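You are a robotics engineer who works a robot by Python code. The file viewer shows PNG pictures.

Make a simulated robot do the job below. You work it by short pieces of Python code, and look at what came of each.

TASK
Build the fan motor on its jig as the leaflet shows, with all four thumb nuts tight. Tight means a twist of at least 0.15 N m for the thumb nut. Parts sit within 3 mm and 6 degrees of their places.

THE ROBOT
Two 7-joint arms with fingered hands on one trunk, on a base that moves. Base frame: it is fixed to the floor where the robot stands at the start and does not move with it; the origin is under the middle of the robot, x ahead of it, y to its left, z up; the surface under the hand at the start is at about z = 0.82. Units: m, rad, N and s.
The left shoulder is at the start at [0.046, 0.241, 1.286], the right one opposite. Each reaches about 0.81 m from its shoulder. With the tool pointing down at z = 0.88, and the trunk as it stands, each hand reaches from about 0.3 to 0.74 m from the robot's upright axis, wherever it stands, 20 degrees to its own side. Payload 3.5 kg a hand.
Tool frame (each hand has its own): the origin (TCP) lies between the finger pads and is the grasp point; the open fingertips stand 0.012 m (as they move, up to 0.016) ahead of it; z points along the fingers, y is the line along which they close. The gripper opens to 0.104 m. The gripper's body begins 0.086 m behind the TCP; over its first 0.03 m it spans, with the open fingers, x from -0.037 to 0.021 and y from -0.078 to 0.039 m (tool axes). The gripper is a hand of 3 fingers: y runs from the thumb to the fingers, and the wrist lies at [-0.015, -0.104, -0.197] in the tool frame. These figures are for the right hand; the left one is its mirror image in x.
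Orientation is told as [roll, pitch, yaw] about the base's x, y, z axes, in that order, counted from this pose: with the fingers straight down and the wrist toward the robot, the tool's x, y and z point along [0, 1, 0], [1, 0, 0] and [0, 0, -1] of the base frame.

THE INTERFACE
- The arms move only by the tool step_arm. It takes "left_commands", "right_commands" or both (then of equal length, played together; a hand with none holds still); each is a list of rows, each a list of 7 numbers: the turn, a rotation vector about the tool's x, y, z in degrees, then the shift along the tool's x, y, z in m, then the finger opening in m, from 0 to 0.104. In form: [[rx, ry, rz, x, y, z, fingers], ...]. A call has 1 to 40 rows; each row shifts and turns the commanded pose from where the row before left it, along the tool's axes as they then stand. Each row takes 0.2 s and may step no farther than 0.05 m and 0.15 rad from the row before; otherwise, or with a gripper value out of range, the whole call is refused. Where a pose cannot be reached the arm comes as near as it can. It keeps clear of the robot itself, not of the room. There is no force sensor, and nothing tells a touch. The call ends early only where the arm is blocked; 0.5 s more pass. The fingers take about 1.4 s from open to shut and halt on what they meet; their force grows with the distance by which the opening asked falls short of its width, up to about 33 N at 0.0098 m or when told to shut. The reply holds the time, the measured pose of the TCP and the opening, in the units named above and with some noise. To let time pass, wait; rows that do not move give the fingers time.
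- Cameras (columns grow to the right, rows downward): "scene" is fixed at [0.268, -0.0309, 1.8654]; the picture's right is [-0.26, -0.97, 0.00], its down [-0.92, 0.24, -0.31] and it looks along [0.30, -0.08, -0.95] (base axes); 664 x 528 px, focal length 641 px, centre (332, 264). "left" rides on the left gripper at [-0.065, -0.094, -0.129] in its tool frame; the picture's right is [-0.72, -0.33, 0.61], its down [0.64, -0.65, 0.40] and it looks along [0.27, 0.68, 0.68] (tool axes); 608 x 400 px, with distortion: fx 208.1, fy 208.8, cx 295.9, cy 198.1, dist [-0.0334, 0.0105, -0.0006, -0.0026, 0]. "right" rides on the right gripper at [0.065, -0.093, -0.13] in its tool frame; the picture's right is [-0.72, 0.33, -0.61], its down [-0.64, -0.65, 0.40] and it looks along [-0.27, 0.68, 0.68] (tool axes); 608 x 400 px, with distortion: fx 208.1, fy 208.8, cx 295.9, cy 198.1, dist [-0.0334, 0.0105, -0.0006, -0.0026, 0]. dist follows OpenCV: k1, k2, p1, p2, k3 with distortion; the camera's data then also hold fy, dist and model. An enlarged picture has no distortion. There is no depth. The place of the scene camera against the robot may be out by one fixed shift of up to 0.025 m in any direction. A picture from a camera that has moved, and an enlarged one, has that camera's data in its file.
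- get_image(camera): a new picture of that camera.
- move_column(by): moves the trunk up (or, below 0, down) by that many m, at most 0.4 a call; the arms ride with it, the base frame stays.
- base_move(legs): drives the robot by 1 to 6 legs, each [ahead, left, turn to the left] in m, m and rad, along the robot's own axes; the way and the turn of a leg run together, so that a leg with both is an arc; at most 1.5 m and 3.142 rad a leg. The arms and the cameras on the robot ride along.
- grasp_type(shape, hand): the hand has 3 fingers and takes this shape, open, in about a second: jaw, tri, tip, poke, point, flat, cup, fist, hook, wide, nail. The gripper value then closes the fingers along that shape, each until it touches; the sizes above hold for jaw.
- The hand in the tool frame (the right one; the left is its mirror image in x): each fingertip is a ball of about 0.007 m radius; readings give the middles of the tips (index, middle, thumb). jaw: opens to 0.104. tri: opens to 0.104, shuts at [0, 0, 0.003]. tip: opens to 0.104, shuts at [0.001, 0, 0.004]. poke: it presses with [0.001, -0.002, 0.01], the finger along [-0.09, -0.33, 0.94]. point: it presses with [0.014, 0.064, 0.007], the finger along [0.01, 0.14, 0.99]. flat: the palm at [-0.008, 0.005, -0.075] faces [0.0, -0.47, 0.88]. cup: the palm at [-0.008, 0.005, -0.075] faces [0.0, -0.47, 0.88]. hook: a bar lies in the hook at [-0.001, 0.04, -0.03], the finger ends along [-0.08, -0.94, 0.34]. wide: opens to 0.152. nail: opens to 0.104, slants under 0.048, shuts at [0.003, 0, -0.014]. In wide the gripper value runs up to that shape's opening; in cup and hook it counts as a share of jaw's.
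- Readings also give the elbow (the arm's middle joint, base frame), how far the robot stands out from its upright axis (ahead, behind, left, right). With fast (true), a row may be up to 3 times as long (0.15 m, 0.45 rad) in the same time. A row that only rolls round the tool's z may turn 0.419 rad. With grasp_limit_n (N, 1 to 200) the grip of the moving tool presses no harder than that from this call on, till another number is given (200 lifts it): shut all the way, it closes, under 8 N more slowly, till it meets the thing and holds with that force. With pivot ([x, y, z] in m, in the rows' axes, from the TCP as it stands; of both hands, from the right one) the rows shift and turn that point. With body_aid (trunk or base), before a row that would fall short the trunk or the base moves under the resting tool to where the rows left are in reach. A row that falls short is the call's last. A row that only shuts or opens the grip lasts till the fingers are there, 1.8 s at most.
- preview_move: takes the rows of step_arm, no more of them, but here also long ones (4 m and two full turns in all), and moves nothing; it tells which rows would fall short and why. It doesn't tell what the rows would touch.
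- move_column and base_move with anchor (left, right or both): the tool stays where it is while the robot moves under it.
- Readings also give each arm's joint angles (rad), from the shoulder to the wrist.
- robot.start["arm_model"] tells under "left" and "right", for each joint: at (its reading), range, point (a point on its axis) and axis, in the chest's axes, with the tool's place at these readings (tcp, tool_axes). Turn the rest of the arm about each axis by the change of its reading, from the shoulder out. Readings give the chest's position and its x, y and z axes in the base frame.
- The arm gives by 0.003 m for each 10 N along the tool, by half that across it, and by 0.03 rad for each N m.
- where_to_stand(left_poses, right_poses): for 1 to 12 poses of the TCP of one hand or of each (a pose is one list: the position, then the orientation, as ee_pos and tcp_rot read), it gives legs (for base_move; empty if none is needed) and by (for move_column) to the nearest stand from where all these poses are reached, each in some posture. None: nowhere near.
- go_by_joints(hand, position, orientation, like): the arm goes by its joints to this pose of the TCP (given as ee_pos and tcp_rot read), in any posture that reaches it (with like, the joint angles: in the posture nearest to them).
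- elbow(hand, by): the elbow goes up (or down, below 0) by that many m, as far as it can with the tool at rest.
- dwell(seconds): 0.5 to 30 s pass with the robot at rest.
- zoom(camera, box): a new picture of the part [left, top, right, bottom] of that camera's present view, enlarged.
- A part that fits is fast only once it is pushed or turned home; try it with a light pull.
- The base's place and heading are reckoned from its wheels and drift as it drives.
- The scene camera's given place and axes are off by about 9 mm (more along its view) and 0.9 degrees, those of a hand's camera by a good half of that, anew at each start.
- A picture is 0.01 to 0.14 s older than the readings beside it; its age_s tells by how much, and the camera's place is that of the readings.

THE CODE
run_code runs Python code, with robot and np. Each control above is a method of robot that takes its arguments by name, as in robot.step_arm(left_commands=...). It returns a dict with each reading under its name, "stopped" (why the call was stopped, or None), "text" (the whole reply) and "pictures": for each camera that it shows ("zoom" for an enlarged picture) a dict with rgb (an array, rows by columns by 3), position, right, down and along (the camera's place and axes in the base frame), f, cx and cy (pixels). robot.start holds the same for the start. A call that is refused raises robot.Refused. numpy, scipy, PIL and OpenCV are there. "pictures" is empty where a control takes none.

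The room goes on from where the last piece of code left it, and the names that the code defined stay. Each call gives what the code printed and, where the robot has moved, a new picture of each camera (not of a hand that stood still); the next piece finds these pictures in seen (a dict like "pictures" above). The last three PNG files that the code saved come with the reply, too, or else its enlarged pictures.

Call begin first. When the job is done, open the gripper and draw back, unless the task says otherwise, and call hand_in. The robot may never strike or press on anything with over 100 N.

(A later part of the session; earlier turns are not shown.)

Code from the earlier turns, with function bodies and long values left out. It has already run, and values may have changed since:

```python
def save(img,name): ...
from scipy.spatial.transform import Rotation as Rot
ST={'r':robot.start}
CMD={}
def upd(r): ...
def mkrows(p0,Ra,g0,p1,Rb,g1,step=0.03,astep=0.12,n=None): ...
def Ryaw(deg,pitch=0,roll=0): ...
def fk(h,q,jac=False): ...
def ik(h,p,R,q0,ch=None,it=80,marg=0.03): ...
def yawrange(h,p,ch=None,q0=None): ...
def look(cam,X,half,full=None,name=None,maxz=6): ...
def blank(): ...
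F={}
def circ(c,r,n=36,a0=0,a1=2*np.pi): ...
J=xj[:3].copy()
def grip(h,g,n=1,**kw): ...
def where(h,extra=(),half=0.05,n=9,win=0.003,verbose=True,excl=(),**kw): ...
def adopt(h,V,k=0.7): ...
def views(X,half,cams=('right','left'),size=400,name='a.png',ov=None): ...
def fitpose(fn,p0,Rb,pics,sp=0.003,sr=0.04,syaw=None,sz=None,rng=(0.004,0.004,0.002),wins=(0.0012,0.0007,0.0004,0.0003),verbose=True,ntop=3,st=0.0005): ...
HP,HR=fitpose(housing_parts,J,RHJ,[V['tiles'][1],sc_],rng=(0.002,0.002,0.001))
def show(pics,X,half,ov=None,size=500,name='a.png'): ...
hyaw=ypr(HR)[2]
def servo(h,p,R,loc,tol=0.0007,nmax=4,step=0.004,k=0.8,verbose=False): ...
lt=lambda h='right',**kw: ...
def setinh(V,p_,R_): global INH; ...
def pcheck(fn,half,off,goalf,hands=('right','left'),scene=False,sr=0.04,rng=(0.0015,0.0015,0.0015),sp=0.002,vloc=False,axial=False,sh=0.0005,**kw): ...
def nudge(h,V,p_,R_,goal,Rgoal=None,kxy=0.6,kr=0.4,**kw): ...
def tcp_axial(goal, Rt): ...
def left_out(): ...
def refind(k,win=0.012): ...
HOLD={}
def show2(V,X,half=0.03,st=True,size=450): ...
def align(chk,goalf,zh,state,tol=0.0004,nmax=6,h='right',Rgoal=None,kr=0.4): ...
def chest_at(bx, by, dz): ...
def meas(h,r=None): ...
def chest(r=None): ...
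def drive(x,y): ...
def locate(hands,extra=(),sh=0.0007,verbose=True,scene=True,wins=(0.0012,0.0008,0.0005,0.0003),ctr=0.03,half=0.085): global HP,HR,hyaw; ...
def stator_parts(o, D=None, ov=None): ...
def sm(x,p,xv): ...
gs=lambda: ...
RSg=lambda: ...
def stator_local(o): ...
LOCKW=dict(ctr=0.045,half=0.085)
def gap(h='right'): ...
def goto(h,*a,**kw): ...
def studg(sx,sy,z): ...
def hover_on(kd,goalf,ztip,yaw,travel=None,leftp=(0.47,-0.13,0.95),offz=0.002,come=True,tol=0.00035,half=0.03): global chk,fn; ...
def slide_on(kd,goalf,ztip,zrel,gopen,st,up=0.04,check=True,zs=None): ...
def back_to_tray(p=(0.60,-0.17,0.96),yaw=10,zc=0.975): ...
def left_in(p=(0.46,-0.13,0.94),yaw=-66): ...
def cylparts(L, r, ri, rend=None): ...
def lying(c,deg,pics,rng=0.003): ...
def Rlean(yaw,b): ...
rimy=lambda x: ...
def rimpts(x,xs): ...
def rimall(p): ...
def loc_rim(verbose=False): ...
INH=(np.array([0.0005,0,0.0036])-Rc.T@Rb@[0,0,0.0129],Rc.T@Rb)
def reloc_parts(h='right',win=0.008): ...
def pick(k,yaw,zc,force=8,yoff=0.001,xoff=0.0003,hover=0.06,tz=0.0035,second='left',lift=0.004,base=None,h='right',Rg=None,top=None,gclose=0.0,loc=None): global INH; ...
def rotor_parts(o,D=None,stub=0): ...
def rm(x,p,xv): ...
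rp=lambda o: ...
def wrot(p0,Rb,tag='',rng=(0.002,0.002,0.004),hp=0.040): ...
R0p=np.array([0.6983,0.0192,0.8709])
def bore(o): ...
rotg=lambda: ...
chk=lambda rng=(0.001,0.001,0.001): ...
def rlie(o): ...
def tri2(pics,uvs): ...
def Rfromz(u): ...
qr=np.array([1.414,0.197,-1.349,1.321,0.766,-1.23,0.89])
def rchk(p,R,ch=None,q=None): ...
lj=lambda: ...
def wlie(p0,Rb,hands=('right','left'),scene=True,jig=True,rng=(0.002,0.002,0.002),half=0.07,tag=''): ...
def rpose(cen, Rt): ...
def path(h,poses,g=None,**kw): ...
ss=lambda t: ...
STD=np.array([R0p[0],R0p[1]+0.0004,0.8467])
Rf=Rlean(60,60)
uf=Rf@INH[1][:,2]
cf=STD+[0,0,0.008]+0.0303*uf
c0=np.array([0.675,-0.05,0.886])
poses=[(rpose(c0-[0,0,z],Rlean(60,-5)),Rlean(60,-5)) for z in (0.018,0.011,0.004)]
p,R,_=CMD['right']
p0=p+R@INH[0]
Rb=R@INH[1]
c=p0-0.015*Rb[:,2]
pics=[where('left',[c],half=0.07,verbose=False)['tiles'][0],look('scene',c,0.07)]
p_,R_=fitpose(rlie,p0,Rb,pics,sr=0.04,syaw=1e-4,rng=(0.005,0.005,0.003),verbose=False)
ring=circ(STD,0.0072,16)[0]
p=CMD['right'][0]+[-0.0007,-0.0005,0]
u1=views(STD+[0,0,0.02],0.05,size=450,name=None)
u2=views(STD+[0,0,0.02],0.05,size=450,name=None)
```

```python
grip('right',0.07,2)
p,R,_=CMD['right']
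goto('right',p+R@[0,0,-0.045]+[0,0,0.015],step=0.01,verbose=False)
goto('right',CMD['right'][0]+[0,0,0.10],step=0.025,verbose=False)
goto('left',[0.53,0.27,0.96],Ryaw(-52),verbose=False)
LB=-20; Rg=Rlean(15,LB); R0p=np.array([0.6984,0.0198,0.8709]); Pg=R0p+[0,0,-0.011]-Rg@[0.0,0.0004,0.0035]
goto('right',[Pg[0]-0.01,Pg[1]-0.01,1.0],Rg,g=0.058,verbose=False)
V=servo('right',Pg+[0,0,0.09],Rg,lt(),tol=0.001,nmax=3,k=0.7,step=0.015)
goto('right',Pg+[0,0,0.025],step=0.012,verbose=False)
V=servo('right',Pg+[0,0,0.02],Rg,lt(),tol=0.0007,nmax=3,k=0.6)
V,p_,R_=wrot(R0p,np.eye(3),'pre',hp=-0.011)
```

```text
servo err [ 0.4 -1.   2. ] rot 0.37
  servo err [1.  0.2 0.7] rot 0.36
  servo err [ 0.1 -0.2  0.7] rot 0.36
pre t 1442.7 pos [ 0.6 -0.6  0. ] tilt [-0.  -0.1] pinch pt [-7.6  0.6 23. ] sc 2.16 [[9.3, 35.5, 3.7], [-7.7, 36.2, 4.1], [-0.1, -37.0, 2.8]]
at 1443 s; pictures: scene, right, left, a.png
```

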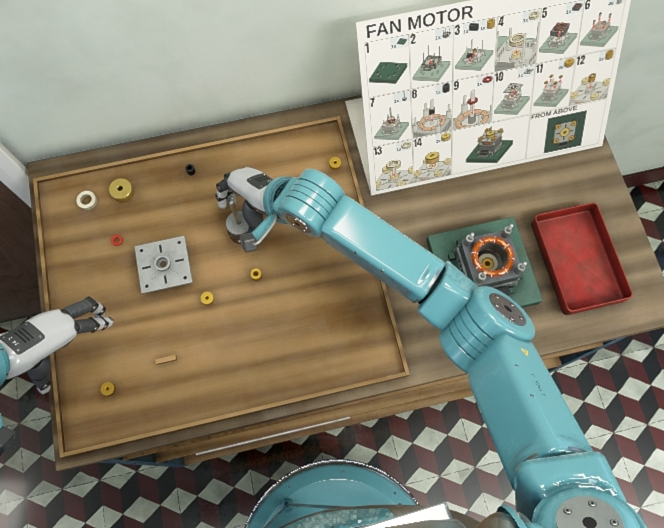

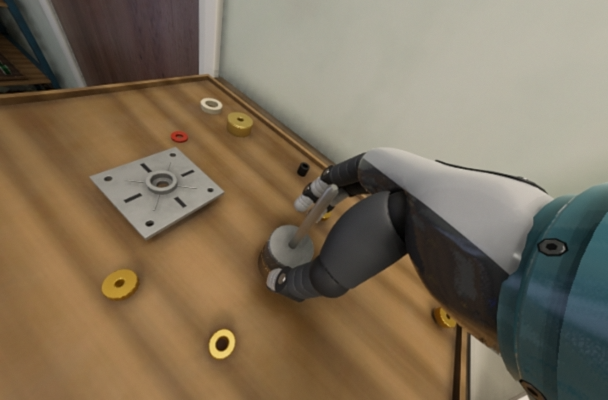

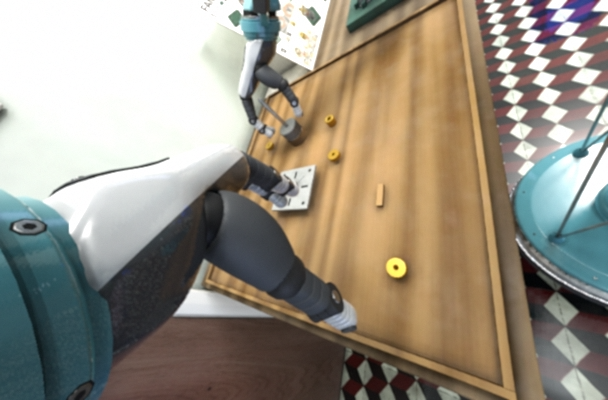

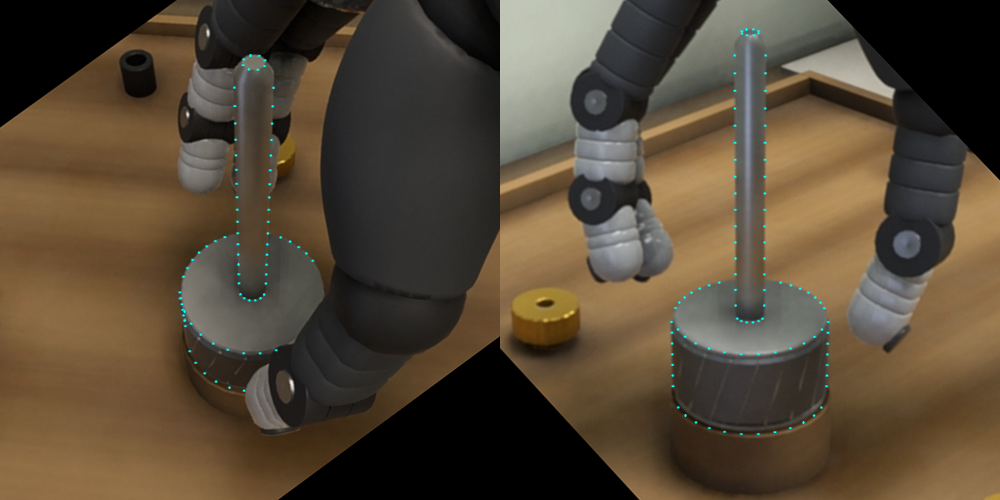

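```python
print('elbow',ST['r']['right_elbow'],ST['r']['right_joint angles'])
R0p=p_.copy(); Pg=R0p+[0,0,-0.011]-Rg@[0.0,0.0004,0.0035]
goto('right',Pg+[0,0,0.005],step=0.004,verbose=False)
V=servo('right',Pg,Rg,lt(),tol=0.0006,nmax=4,k=0.6,step=0.002)
V,p_,R_=wrot(R0p,np.eye(3),'pre',hp=-0.011)
grip('right',0.046,2,grasp_limit_n=20); grip('right',0.029,3); upd(robot.dwell(seconds=0.7))
V,p_,R_=wrot(R0p,np.eye(3),'closed',hp=-0.011)
HOLD['right']=0.048
P1=CMD['right'][0].copy()
goto('right',P1+[0,0,0.009],step=0.004,verbose=False); upd(robot.dwell(seconds=0.5))
V,p_,R_=wrot(R0p+[0,0,0.009],np.eye(3),'lift',hp=-0.011)
for i in range(3):
    for k in range(3):
        goto('right',P1+[0,0,0.003],step=0.012,verbose=False); goto('right',P1+[0,0,0.011],step=0.012,verbose=False)
    V,p_,R_=wrot(R0p+[0,0,0.010],R_,'jog',hp=-0.011)
```

```text
elbow [0.4069, -0.2609, 1.024] [1.005, 0.19, -0.857, 1.272, 0.695, -1.056, 0.613]
  servo err [ 0.2 -0.4  0.3] rot 0.34
pre t 1446.1 pos [-0. -0. -0.] tilt [ 0. -0.] pinch pt [0.3 0.2 4. ] sc 2.32 [[9.3, 35.5, 3.7], [-7.7, 36.2, 4.1], [-0.1, -37.0, 2.8]]
closed t 1450.6 pos [ 0.1  0.  -0. ] tilt [-0.  -0.1] pinch pt [0.5 0.5 3.9] sc 2.23 [[9.4, 24.4, 4.8], [-9.1, 24.9, 2.5], [0.1, -25.4, 2.4]]
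lift t 1453.1 pos [ 0.9 -0.   8.1] tilt [ 0.9 -0.8] pinch pt [0.1 0.6 4.9] sc 2.16 [[8.8, 23.2, 4.0], [-8.8, 23.8, 4.3], [-0.1, -26.3, 2.8]]
jog t 1457.8 pos [-0.1  0.3 10.3] tilt [ 0.4 -1.2] pinch pt [0.6 0.4 4.4] sc 2.25 [[8.8, 23.2, 4.0], [-8.8, 23.8, 4.3], [-0.1, -26.3, 2.8]]
jog t 1462.4 pos [-0.   0.2  9.8] tilt [ 0.5 -1.3] pinch pt [0.7 0.4 4.6] sc 2.26 [[8.3, 24.8, 4.6], [-8.8, 23.8, 4.3], [-0.1, -26.3, 2.8]]
jog t 1468.8 pos [ 0.4  0.9 10.9] tilt [ 0.8 -1.3] pinch pt [0.9 0.3 5. ] sc 2.25 [[9.3, 24.9, 4.1], [-8.8, 23.8, 4.3], [0.2, -26.3, 2.8]]
at 1469 s; pictures: scene, right, a.png
```

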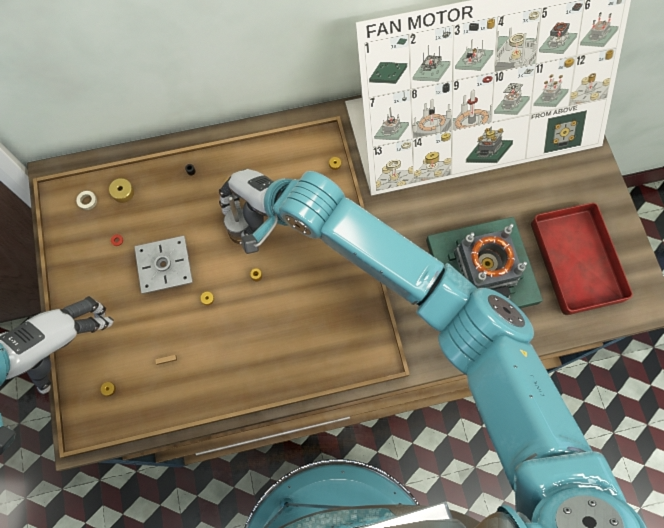

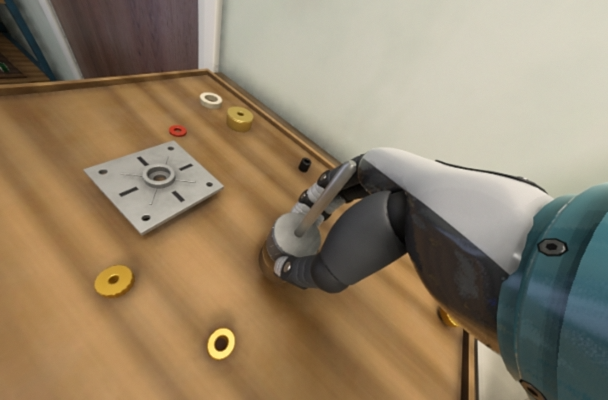

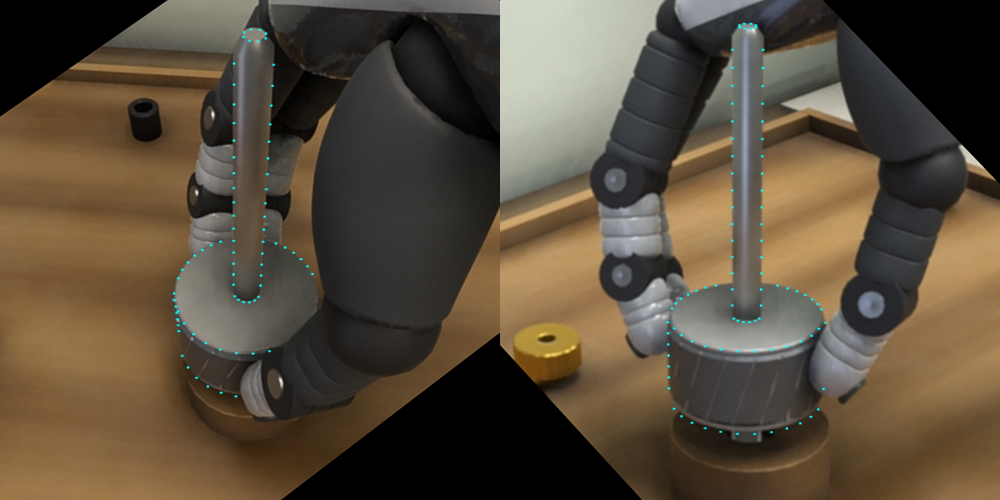

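```python
def spath(h,wps,v=0.012,acc=0.004,Rend=None):
    # smooth path through waypoints, speed in m per row
    p0,Ra,_=CMD[h]; W=np.array([p0]+[np.array(w,float) for w in wps]); d=np.r_[0,np.cumsum(np.linalg.norm(np.diff(W,axis=0),axis=1))]; L=d[-1]
    s=0; out=[]; vv=0
    while s<L-1e-6:
        vv=min(v,vv+acc,max(np.sqrt(2*acc*(L-s))-acc/2,acc*0.6)); s=min(L,s+vv); out.append(s)
    rv=Rot.from_matrix((Ra if Rend is None else Rend)@Ra.T).as_rotvec()
    return [(np.array([np.interp(s,d,W[:,k]) for k in range(3)]),Rot.from_rotvec(rv*s/L).as_matrix()@Ra) for s in out]
p=CMD['right'][0].copy()
path('right',spath('right',[p+[0,0,0.016]],v=0.006))
p=CMD['right'][0].copy(); ptj,Rtj=tcp_axial(rotg()+[0,0,0.075],Rlean(-1.5,LB))
path('right',spath('right',[p+[-0.015,-0.04,0],[0.62,-0.13,p[2]-0.008]],v=0.016,Rend=Rtj))
p,R,_=CMD['right']; p0=p+R@INH[0]; c=p0+[0,0,0.02]; old=INH
V=where('right',[c],half=0.06,verbose=False); pics=[V['tiles'][0],where('left',[c],half=0.06,verbose=False)['tiles'][0],look('scene',c,0.06)]
p_,R_=fitpose(rp,V['true'][0]+V['true'][1]@INH[0],R@INH[1],pics,rng=(0.003,0.003,0.004),syaw=1e-4,sr=0.04,verbose=False); setinh(V,p_,R_)
print('pinch pt',((INH[0]+INH[1]@[0,0,-0.011])*1000).round(1),'tilt',np.degrees(R_[:2,2]).round(1),fitpose.s,ST['r']['right_fingertips'],ST['r']['right_elbow'])
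show(pics,c,0.065,fitpose.ov,size=500)
```

```text
pinch pt [0.7 0.6 4.8] tilt [-0.2 -0.5] 2.4653983538801314 [[0.0093, 0.0249, 0.0041], [-0.008, 0.0241, 0.0041], [-0.0004, -0.026, 0.003]] [0.3171, -0.3914, 1.0028]
at 1474 s; pictures: scene, right, a.png
```

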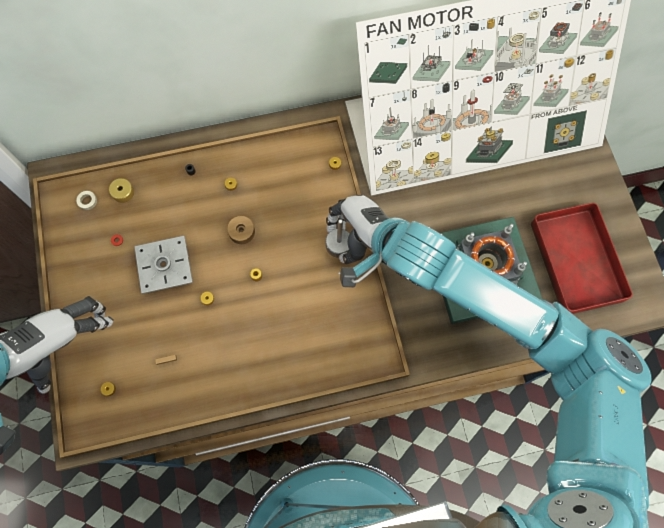

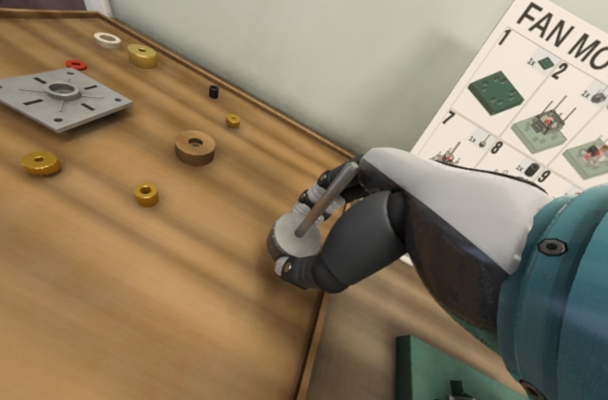

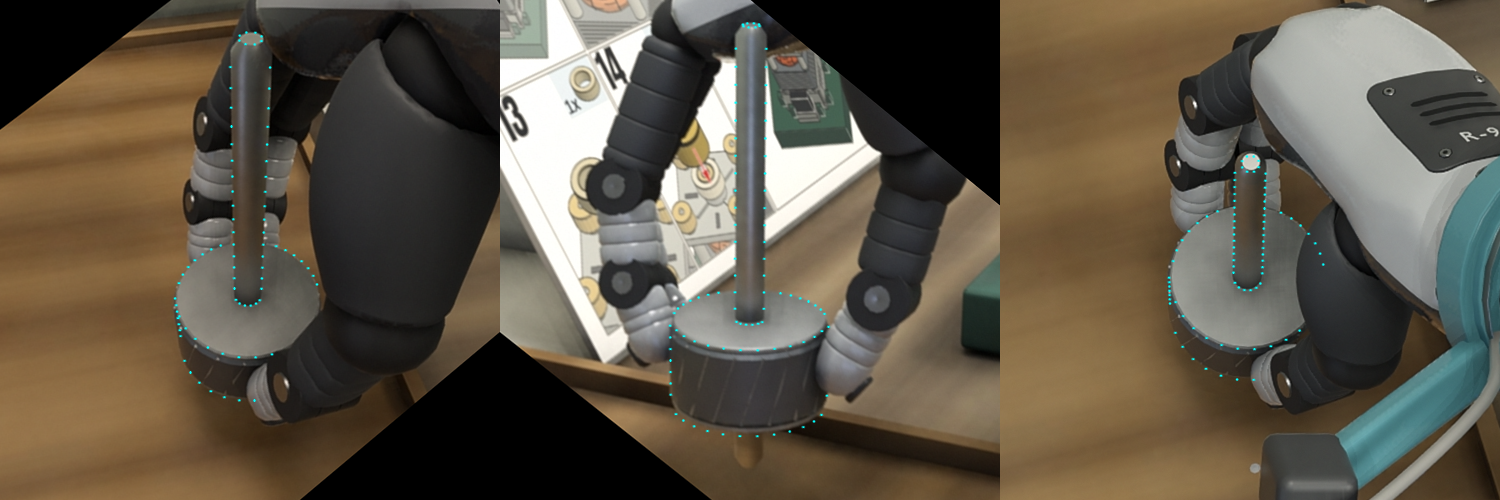

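```python
ptj,Rtj=tcp_axial(rotg()+[0,0,0.076],Rlean(-1.5,LB)); ptj=ptj-[0.0025,0,0]
p=CMD['right'][0].copy()
path('right',spath('right',[[0.575,-0.18,0.925],[0.535,-0.235,ptj[2]],ptj],v=0.016,Rend=Rtj))
goto('left',[0.48,0.1,0.97],Ryaw(-70),step=0.045,verbose=False); goto('left',[0.47,-0.12,0.95],Ryaw(-66),step=0.045,verbose=False)
chk=lambda rng=(0.001,0.001,0.001): pcheck(rp,0.06,[0,0,0.018],rotg,axial=True,rng=rng,sr=0.02,scene=True)
st=chk((0.003,0.003,0.002))
show2(st[0],st[1]+[0,0,0.0],0.06,st=False,size=520); print(ST['r']['right_fingertips'],((INH[0]+INH[1]@[0,0,-0.011])*1000).round(1))
```

```text
part-goal [-2.95  1.98 74.5 ] tilt [-0.1 -1.2]  slip [ 0.3 -0.2  0.4] sc 2.45 H [ 0.3 -0.5] 88.4 t-c [-0.3  1.7 -1.3]
[[0.0093, 0.0249, 0.0041], [-0.008, 0.0241, 0.0041], [0.0003, -0.0258, 0.0038]] [1.2 0.4 5.2]
at 1482 s; pictures: scene, right, left, a.png
```

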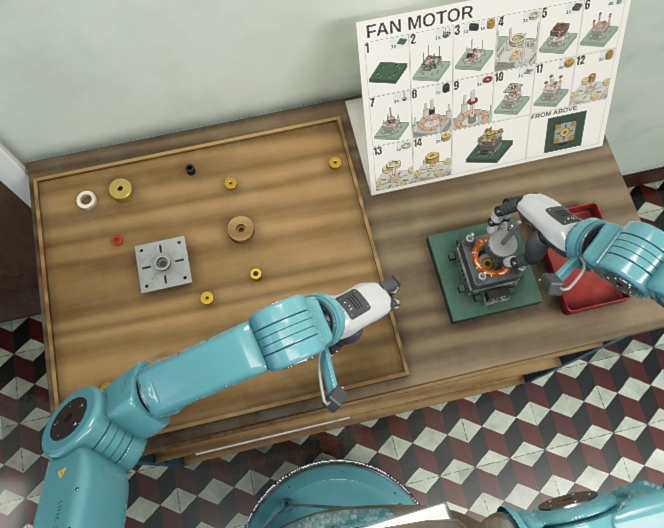

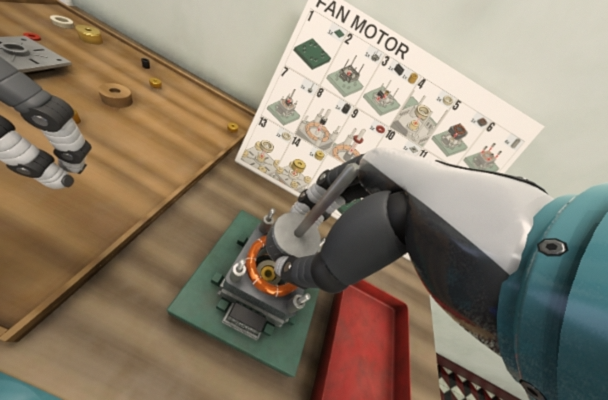

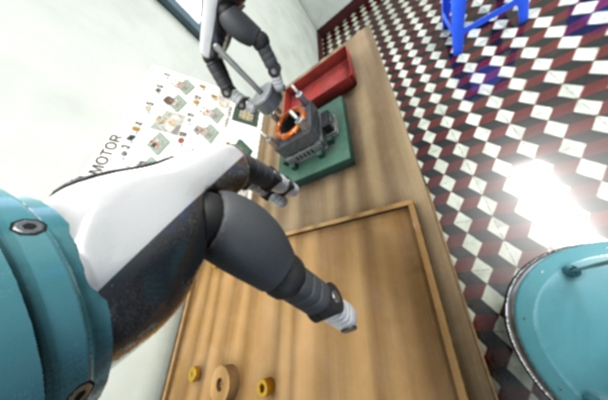

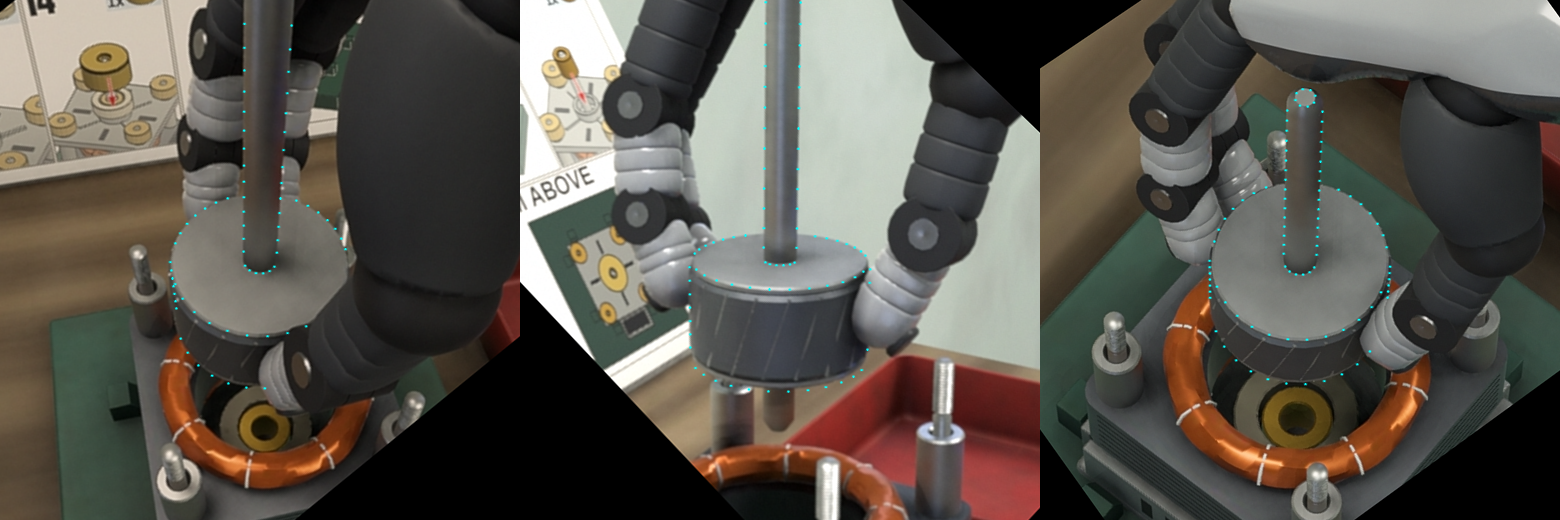

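```python
nudge('right',*st,rotg()+[0,0,0.048],kxy=0.9,kr=0.9,step=0.008); st=chk((0.002,0.002,0.001))
nudge('right',*st,rotg()+[0,0,0.036],kxy=0.7,kr=0.6,step=0.005); st=chk()
def midh(st):
    V=st[0]; return ((V['true'][0]+V['true'][1]@np.array(ST['r']['right_fingertips'][1]))[2]-HP[2])*1000
print('middle tip height',midh(st))
zr=st[1][2]-rotg()[2]-(midh(st)-66.8)/1000; print('release height',zr)
st=align(chk,rotg,zr,st,tol=0.0004,nmax=4,kr=0.6)
print('middle tip height',midh(st),((INH[0]+INH[1]@[0,0,-0.011])*1000).round(1),'stub end',((st[1]-0.0423*st[2][:,2]-rotg())*1000).round(1))
show2(st[0],st[1]+[0,0,-0.01],0.05,st=False,size=520)
```

```text
part-goal [-1.11  1.13 48.38] tilt [-0.1 -0.4]  slip [ 0.2 -0.  -0.1] sc 2.49 H [ 0.2 -0.5] 88.4 t-c [-1.1  2.5 -1. ]
  part-goal [-0.28  0.56 35.52] tilt [ 0.  -0.4]  slip [ 0.5 -0.1 -0.1] sc 2.47 H [ 0.2 -0.5] 88.4 t-c [-1.   2.3 -1.7]
middle tip height 71.27037499504918
release height 0.031049560526593047
  part-goal [ 0.04 -0.07 31.56] tilt [-0.   0.3]  slip [-0.1 -0.   0.2] sc 2.50 H [ 0.3 -0.5] 88.4 t-c [-0.8  2.1 -0.9]
middle tip height 67.67601768093601 [1.7 0.3 5.3] stub end [  0.1  -0.3 -10.7]
at 1486 s; pictures: scene, right, a.png
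```

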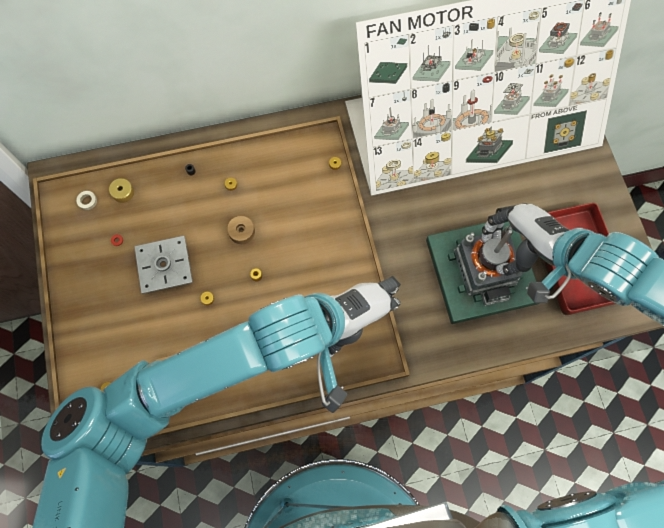

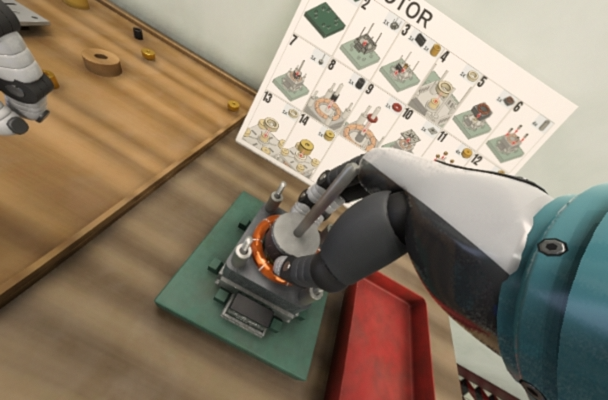

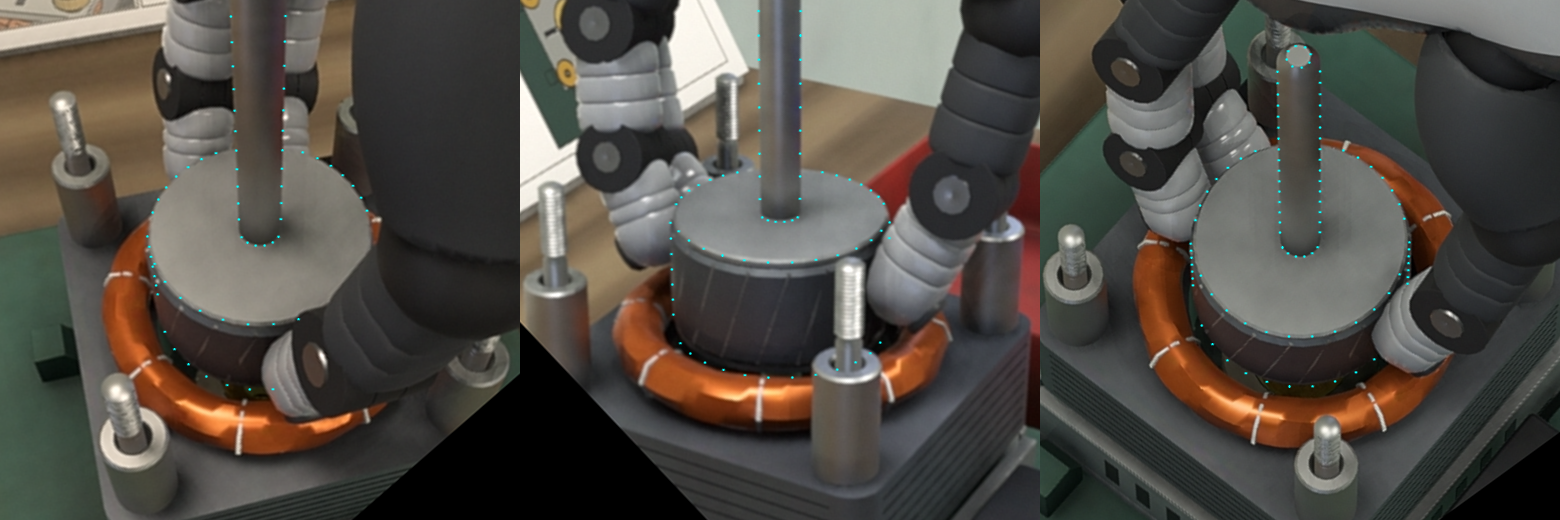

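```python
goto('right',CMD['right'][0]-[0,0,0.0015],step=0.002,verbose=False)
HOLD.clear(); grip('right',0.058,1); upd(robot.dwell(seconds=1.0))
Vs=locate(['right','left'],[(rotg()+[0,0,0.03],0.065)],verbose=False,**LOCKW); pics=[Vs[k]['tiles'][1] for k in ('right','left','scene')]
def rtop(o):
    L=rp(o); return L[:5]+[L[5],L[7]]
p_,R_=fitpose(rtop,rotg(),np.eye(3),pics,rng=(0.002,0.002,0.004),syaw=1e-4,sr=0.03)
print(((p_-rotg())*1000).round(2),np.degrees(R_[:2,2]).round(2),((HP-J)*1000).round(2),hyaw)
show(pics,rotg()+[0,0,0.025],0.06,fitpose.ov,size=520)
```

```text
score 2.32 [(35, 38), (34, 38), (35, 38)]
[ 0.21 -0.08 -0.03] [-0.03 -0.  ] [ 0.27 -0.56  0.  ] 88.38963221154877
at 1490 s; pictures: scene, right, a.png
```

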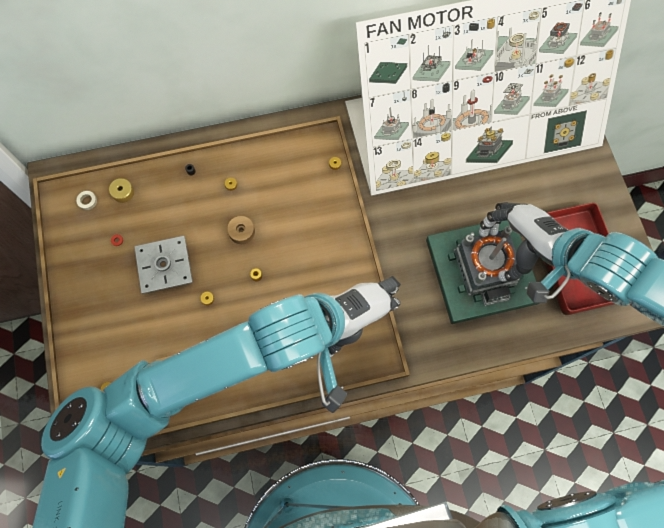

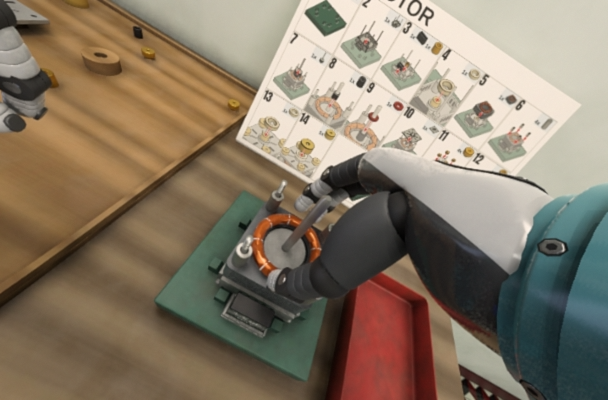

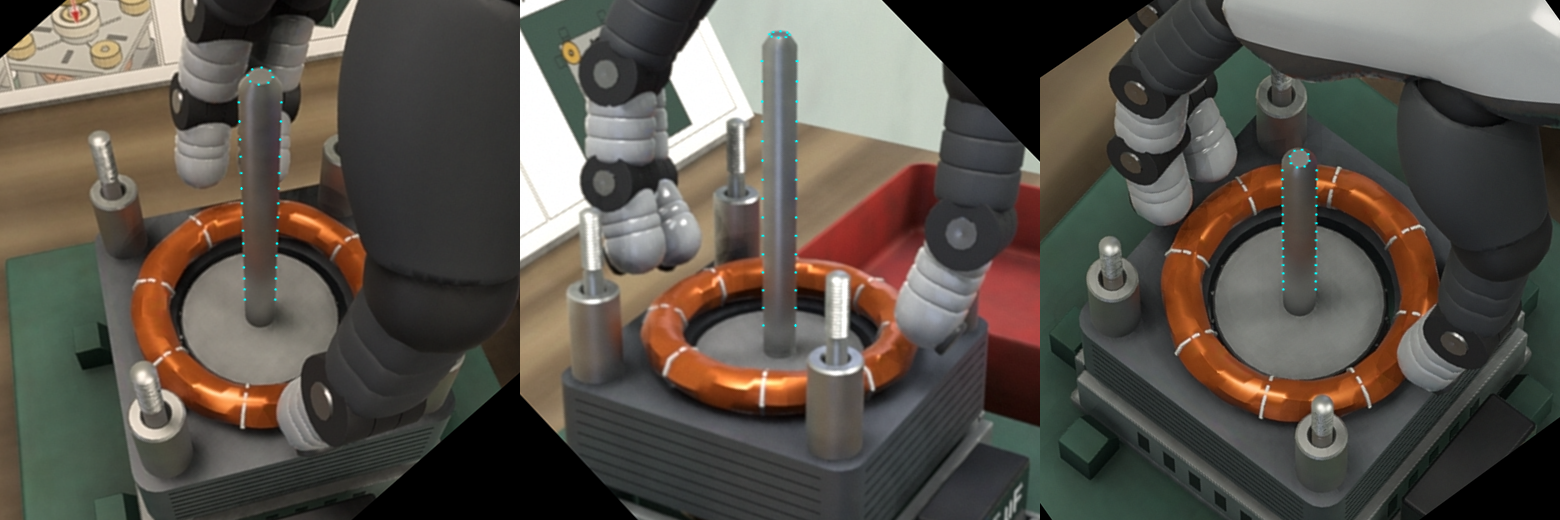

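```python
AX=(p_-HP)*[1,1,0]; print(AX)
goto('right',CMD['right'][0]+[0,0,0.09],step=0.012,verbose=False)
left_out()
goto('right',[0.58,-0.17,1.0],Ryaw(10),verbose=False)
for by,dz in ((0.2,-0.15),(0.25,-0.15),(0.3,-0.15),(0.38,-0.15)):
    ch=chest_at(0.09,by,dz); print(by,dz)
    for k in ('sleeve','red','nut1','nut2','nut3','nut4','bushB','felt2','hub'): print('  ',k,yawrange('right',[F[k][0],F[k][1],0.84],ch),end='')
    print('\n   plate',yawrange('right',[0.67,0.154,0.85],ch),'jig lo',yawrange('right',HP+[0,0,0.06],ch),'jig hi',yawrange('right',HP+[0,0,0.16],ch))
    print('   left',[(y,yawrange('left',[0.47,y,0.95],ch)) for y in (-0.12,-0.05,0.02,0.1)])
blank()
```

```text
[0.0001 0.0006 0.    ]
0.2 -0.15
   sleeve [-20, 20]   red [-30, 70]   nut1 [-50, 200]   nut2 [-60, 50]   nut3 [-80, 40]   nut4 [-10, 200]   bushB [-70, 200]   felt2 None   hub None
   plate [-60, 120] jig lo [-180, 140] jig hi [-150, 100]
   left [(-0.12, None), (-0.05, [-110, -40]), (0.02, [-150, 0]), (0.1, [-190, 40])]
0.25 -0.15
   sleeve [-30, 20]   red [-50, 80]   nut1 [-60, 200]   nut2 [-70, 50]   nut3 [30, 30]   nut4 [-20, 200]   bushB [-90, 200]   felt2 None   hub [0, 20]
   plate [-60, 120] jig lo [-180, 70] jig hi [-160, 70]
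   left [(-0.12, None), (-0.05, None), (0.02, [-120, -30]), (0.1, [-160, 10])]
0.3 -0.15
   sleeve [-40, 20]   red [-60, 80]   nut1 [-70, 200]   nut2 [-70, 50]   nut3 [-70, 10]   nut4 [-30, 200]   bushB [-100, 190]   felt2 None   hub [-20, 30]
   plate [-70, 120] jig lo [-160, 50] jig hi [-160, 40]
   left [(-0.12, None), (-0.05, None), (0.02, None), (0.1, [-140, -10])]
0.38 -0.15
   sleeve [-40, 10]   red [-80, 80]   nut1 [-100, 200]   nut2 [-70, 30]   nut3 None   nut4 [-40, 200]   bushB [-200, 170]   felt2 [-30, 30]   hub [-40, 30]
   plate [-100, 120] jig lo [-130, 10] jig hi [-130, 0]
   left [(-0.12, None), (-0.05, None), (0.02, None), (0.1, None)]
at 1497 s; pictures: scene, right, left, a.png
```

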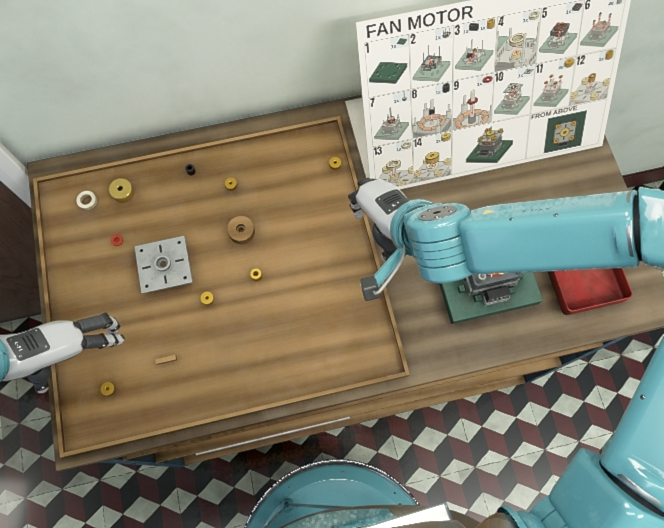

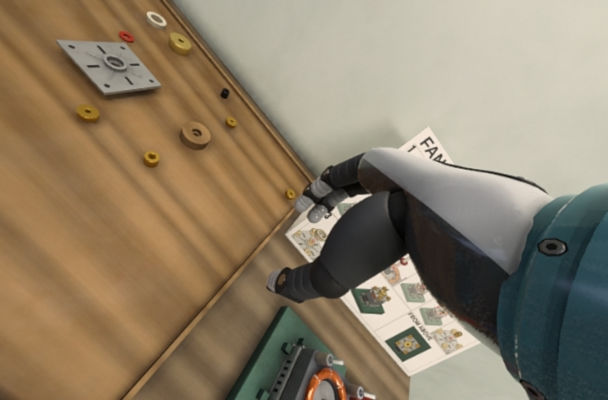

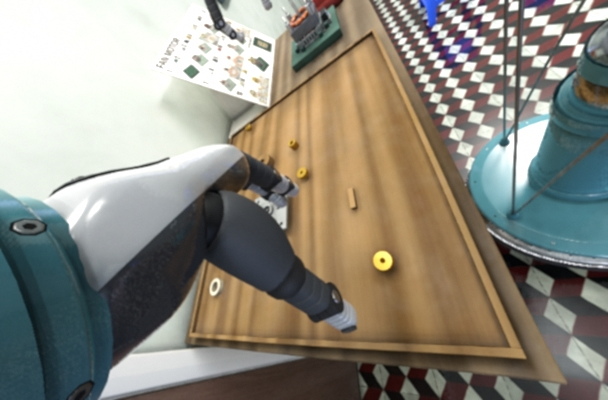

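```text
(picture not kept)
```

```python
goto('right',[0.58,-0.13,1.0],verbose=False); goto('left',[0.50,0.2,0.97],Ryaw(-60),verbose=False)
drive(0.09,0.2)
r=upd(robot.move_column(by=-0.07,anchor='both')); print(r['stopped'],chest()[0],[((meas(h)[0]-CMD[h][0])*1000).round(1) for h in CMD])
goto('right',[0.70,0.05,0.97],Ryaw(10),verbose=False)
reloc_parts()
for h in ('right','left'):
    V=where(h); adopt(h,V,1.0)
print(ST['r']['right_elbow'],ST['r']['left_elbow'])
for k in ('sleeve','red','nut1','nut2','bushB'): refind(k,0.004)
blank()
```

```text
base [0.0899 0.2092] heading 0.76 None []
   left read-cmd [1.9 0.7 0.6]
   right read-cmd [-2.3 -4.  -1.1]
None [0.1574 0.2111 1.1353] [array([ 1. , -1.7,  1.4]), array([-1.9, -4. ,  2.3])]
loc 10 [ 0.07 -0.05  0.13] [-0.4  1.5 -0.5] res [0.02 0.05 0.07 0.16 0.04 0.   0.06 0.03 0.03 0.03]
loc 10 [ 0.09 -0.04 -0.01] [-0.   0.  -0.6] res [0.02 0.01 0.02 0.1  0.04 0.02 0.03 0.03 0.01 0.26]
loc 9 [ 0.08 -0.02 -0.  ] [ 0.   0.  -0.6] res [0.01 0.   0.03 0.15 0.06 0.02 0.05 0.03 0.01]
right true [0.6954 0.0447 0.9699] true-cmd mm [-4.2 -6.9 -0.1] deg [ 0.05 -0.2  -0.38]
loc 5 [-0.05 -0.   -0.1 ] [-0.2 -0.7 -0.1] res [0.62 0.   0.03 0.07 0.04]
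left true [0.4995 0.4003 0.9716] true-cmd mm [ 2.1 -4.2  1.6] deg [ 0.29  0.1  -0.48]
[0.4156, -0.1783, 1.2504] [0.3181, 0.701, 1.0383]
sleeve moved [ 2.8 -4.   0. ] 0.45
red moved [0.2 0.3 0. ] 2.75
nut1 moved [0.3 0.3 0. ] 2.96
nut2 moved [0.6 4.  0. ] 0.65
bushB moved [0.2 0.3 0. ] 3.54
at 1506 s; pictures: scene, right, left, a.png
```

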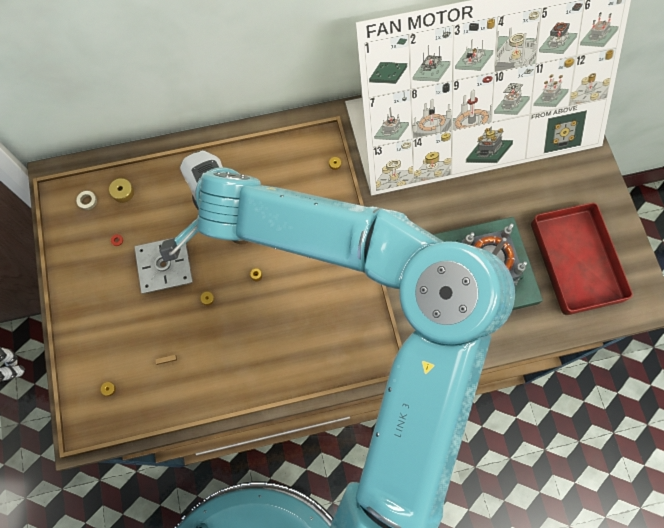

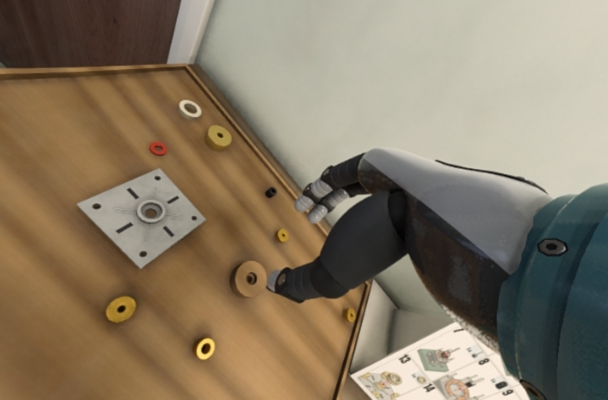

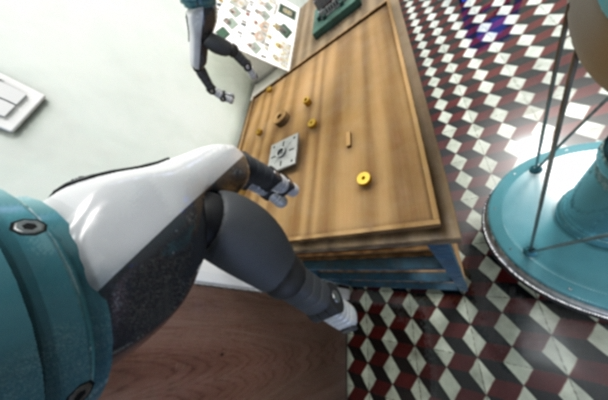

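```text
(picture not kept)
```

```python
F['sleeve']=np.array([0.8305,0.0797,0.8439]); F['nut2']=np.array([0.7854,0.0181,0.8415]); F['red']=np.array([0.7375,0.2232,0.8318]); F['nut1']=np.array([0.5981,0.0971,0.8413]); F['bushB']=np.array([0.6165,0.0127,0.8445])
goto('left',[0.62,0.31,0.95],Ryaw(-48),verbose=False)
grip('right',0.028,3)
goto('right',[0.80,0.07,0.92],Ryaw(5),verbose=False)
V,p_,R_=pick('sleeve',5,0.0095,force=7,yoff=0.0022,xoff=0.0,gclose=0.003,lift=0.005)
```

```text
STOPPED None ['right hand out of reach, approached as far as the arm can: row 2 (row 2: joint 1, 2 at its end (1 is at the shoulder); short by 0.008 m and 0.0 rad)', "right joints allow a turn about the tool's z of: [0.0, -0.698]"]
right at [0.7419 0.0562 0.948 ] err mm [-58.1 -13.8  28. ] rot err deg [ 0.02 -0.17  2.47] grip 0.0278 t 1509.9
STOPPED None ['right hand out of reach, approached as far as the arm can: row 1 (row 1: joint 1, 2 at its end (1 is at the shoulder); short by 0.025 m and 0.017 rad)', "right joints allow a turn about the tool's z of: [0.0, -0.698]"]
right at [0.744  0.0551 0.9471] err mm [-84.4 -24.4  45.4] rot err deg [ 0.02 -0.17  2.47] grip 0.0278 t 1510.4
Traceback (most recent call last):
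  File "code146", line 5, in <module>
    V,p_,R_=pick('sleeve',5,0.0095,force=7,yoff=0.0022,xoff=0.0,gclose=0.003,lift=0.005)
            ~~~~^^^^^^^^^^^^^^^^^^^^^^^^^^^^^^^^^^^^^^^^^^^^^^^^^^^^^^^^^^^^^^^^^^^^^^^^
  File "code104", line 8, in pick
    if r['bad']: raise Exception('reach')
                 ^^^^^^^^^^^^^^^^^^^^^^^^
Exception: reach
at 1510 s; pictures: scene, right, left
```

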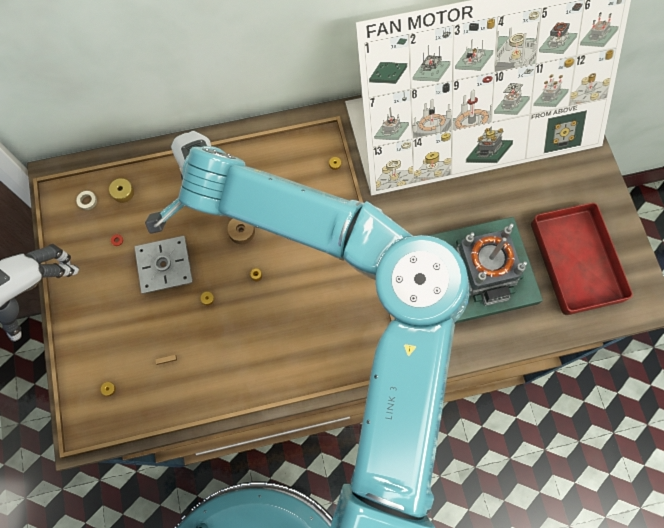

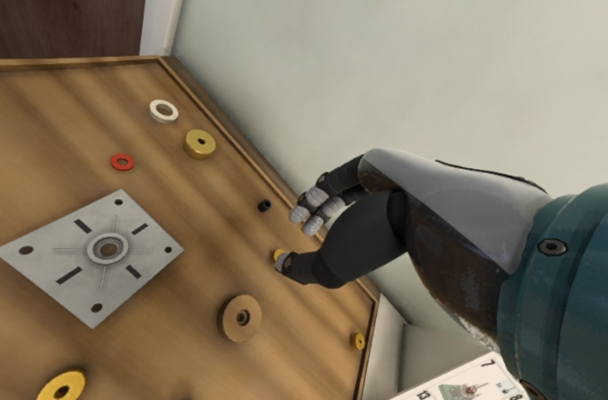

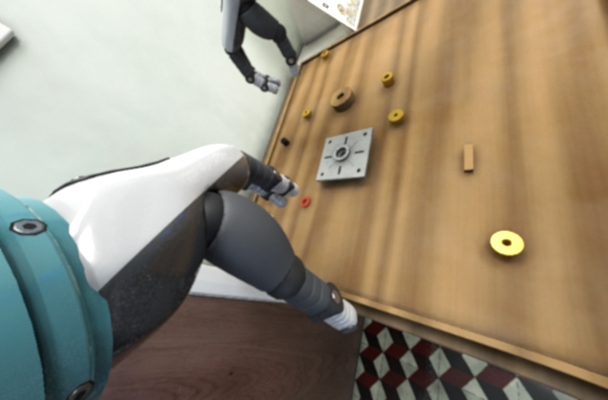

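```python
print(ST['r']['right_joint angles'],ST['r']['right_elbow'])
r=upd(robot.elbow(hand='right',by=-0.14)); print(r['stopped'],r['right_joint angles'],r['right_elbow'],meas('right')[0],CMD['right'][0])
print(path('right',[(np.array([0.79,0.07,0.92]),Ryaw(0)),(np.array([0.828,0.08,0.90]),Ryaw(0)),(np.array([0.828,0.08,0.84]),Ryaw(0))],preview=True)[:500])
blank()
```

```text
[-1.15, 2.566, 1.262, 1.492, 1.255, -0.969, 0.955] [0.4475, -0.1656, 1.1856]
None [-1.152, 2.566, 1.262, 1.492, 1.255, -0.969, 0.955] [0.4475, -0.1656, 1.1856] [0.7439 0.0553 0.947 ] [0.744  0.0551 0.9471]
right hand would fall short: row 1, 2, 3, 4, 5 (row 1: joint 1, 2 at its end (1 is at the shoulder); short by 0.027 m and 0.07 rad; another posture of the arm reaches the last pose; with body_aid the robot looks for a place from which the rows are in reach)
right fingertips at the last pose, as now bent (base frame): [[0.852, 0.092, 0.837], [0.852, 0.074, 0.837], [0.809, 0.083, 0.838]]
at 1511 s; pictures: scene, a.png
```

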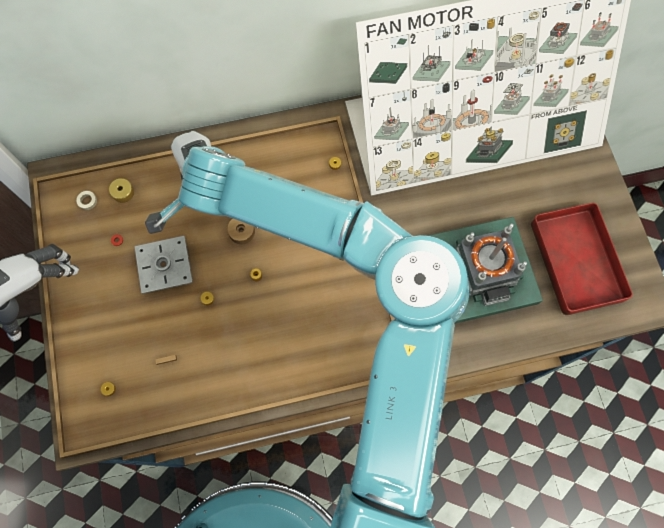

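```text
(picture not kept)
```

```python
goto('left',[0.55,0.42,0.98],Ryaw(-48),verbose=False)
goto('right',[0.60,0.0,1.05],Ryaw(10)); print(ST['r']['right_joint angles'],ST['r']['right_elbow'])
r=upd(robot.elbow(hand='right',by=-0.2)); print(r['stopped'],r['right_joint angles'],r['right_elbow'],meas('right')[0])
print(ik('right',*meas('right'),qr))
blank()
```

```text
right at [0.5992 0.0002 1.0496] err mm [-0.8  0.2 -0.4] rot err deg [ 0.16 -0.26 -0.01] grip 0.0278 t 1514.2
[-0.723, 2.162, 1.194, 2.101, 1.428, -1.161, 1.007] [0.3423, -0.2592, 1.2419]
None [-1.114, 2.135, 1.686, 2.1, 1.337, -1.405, 0.956] [0.3665, -0.2626, 1.1801] [0.6017 0.0009 1.0499]
(array([ 1.6642,  0.9272, -1.0056,  2.093 ,  1.2229, -1.633 ,  0.8875]), np.float64(3.168577927527369e-05))
at 1515 s; pictures: scene, right, left, a.png
```

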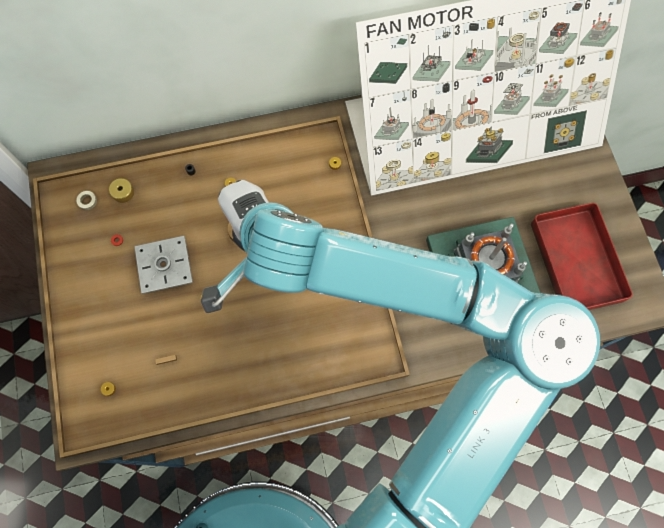

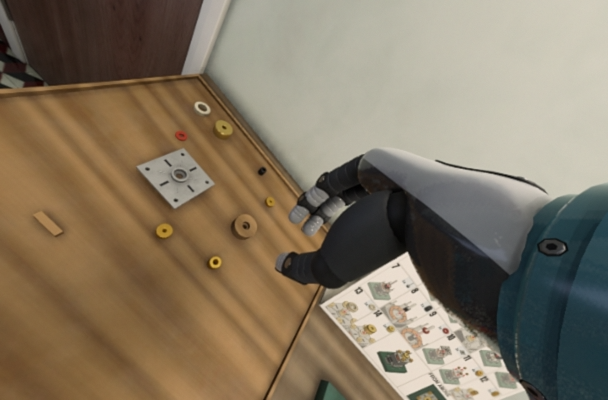

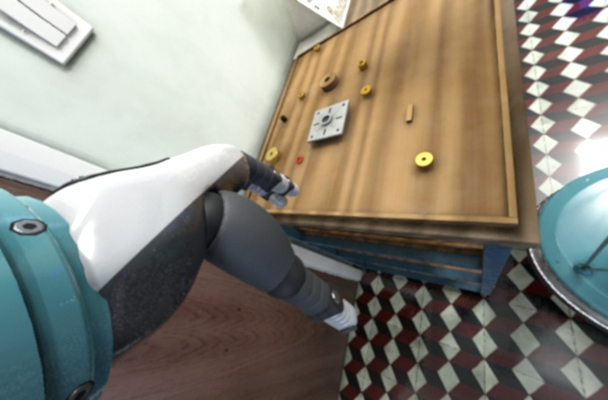

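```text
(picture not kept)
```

```python
goto('right',[0.58,-0.02,1.12],Ryaw(10),verbose=False)
qa=np.array(ST['r']['right_joint angles']); qb,e=ik('right',*meas('right'),[1.66,0.93,-1.0,2.09,1.22,-1.63,0.89]); print(qa,qb,e)
cp,cR=chest()
for t in np.linspace(0,1,6): print((cp+cR@fk('right',qa+(qb-qa)*t)[0]).round(3))
r=upd(robot.go_by_joints(hand='right',position=list(ST['r']['right_ee_pos']),orientation=list(ST['r']['right_tcp_rot']),like=[float(x) for x in qb]))
print(r['stopped'],r['right_joint angles'],r['right_elbow'],meas('right')[0],CMD['right'][0],r['clock']); blank()
```

```text
[-0.801  2.098  1.532  2.046  1.553 -1.419  0.869] [ 1.7895  0.9474 -0.9247  2.0487  1.3739 -1.7523  0.8374] 9.53039967160987e-05
[ 0.581 -0.02   1.12 ]
[ 0.562 -0.153  1.14 ]
[ 0.535 -0.217  1.116]
[ 0.543 -0.191  1.082]
[ 0.57  -0.106  1.085]
[ 0.58 -0.02  1.12]
None [1.765, 0.929, -0.878, 2.037, 1.365, -1.782, 0.827] [0.3838, -0.2565, 1.1486] [ 0.5804 -0.0196  1.1197] [ 0.58 -0.02  1.12] 1522.1
at 1522 s; pictures: scene, right, a.png
```

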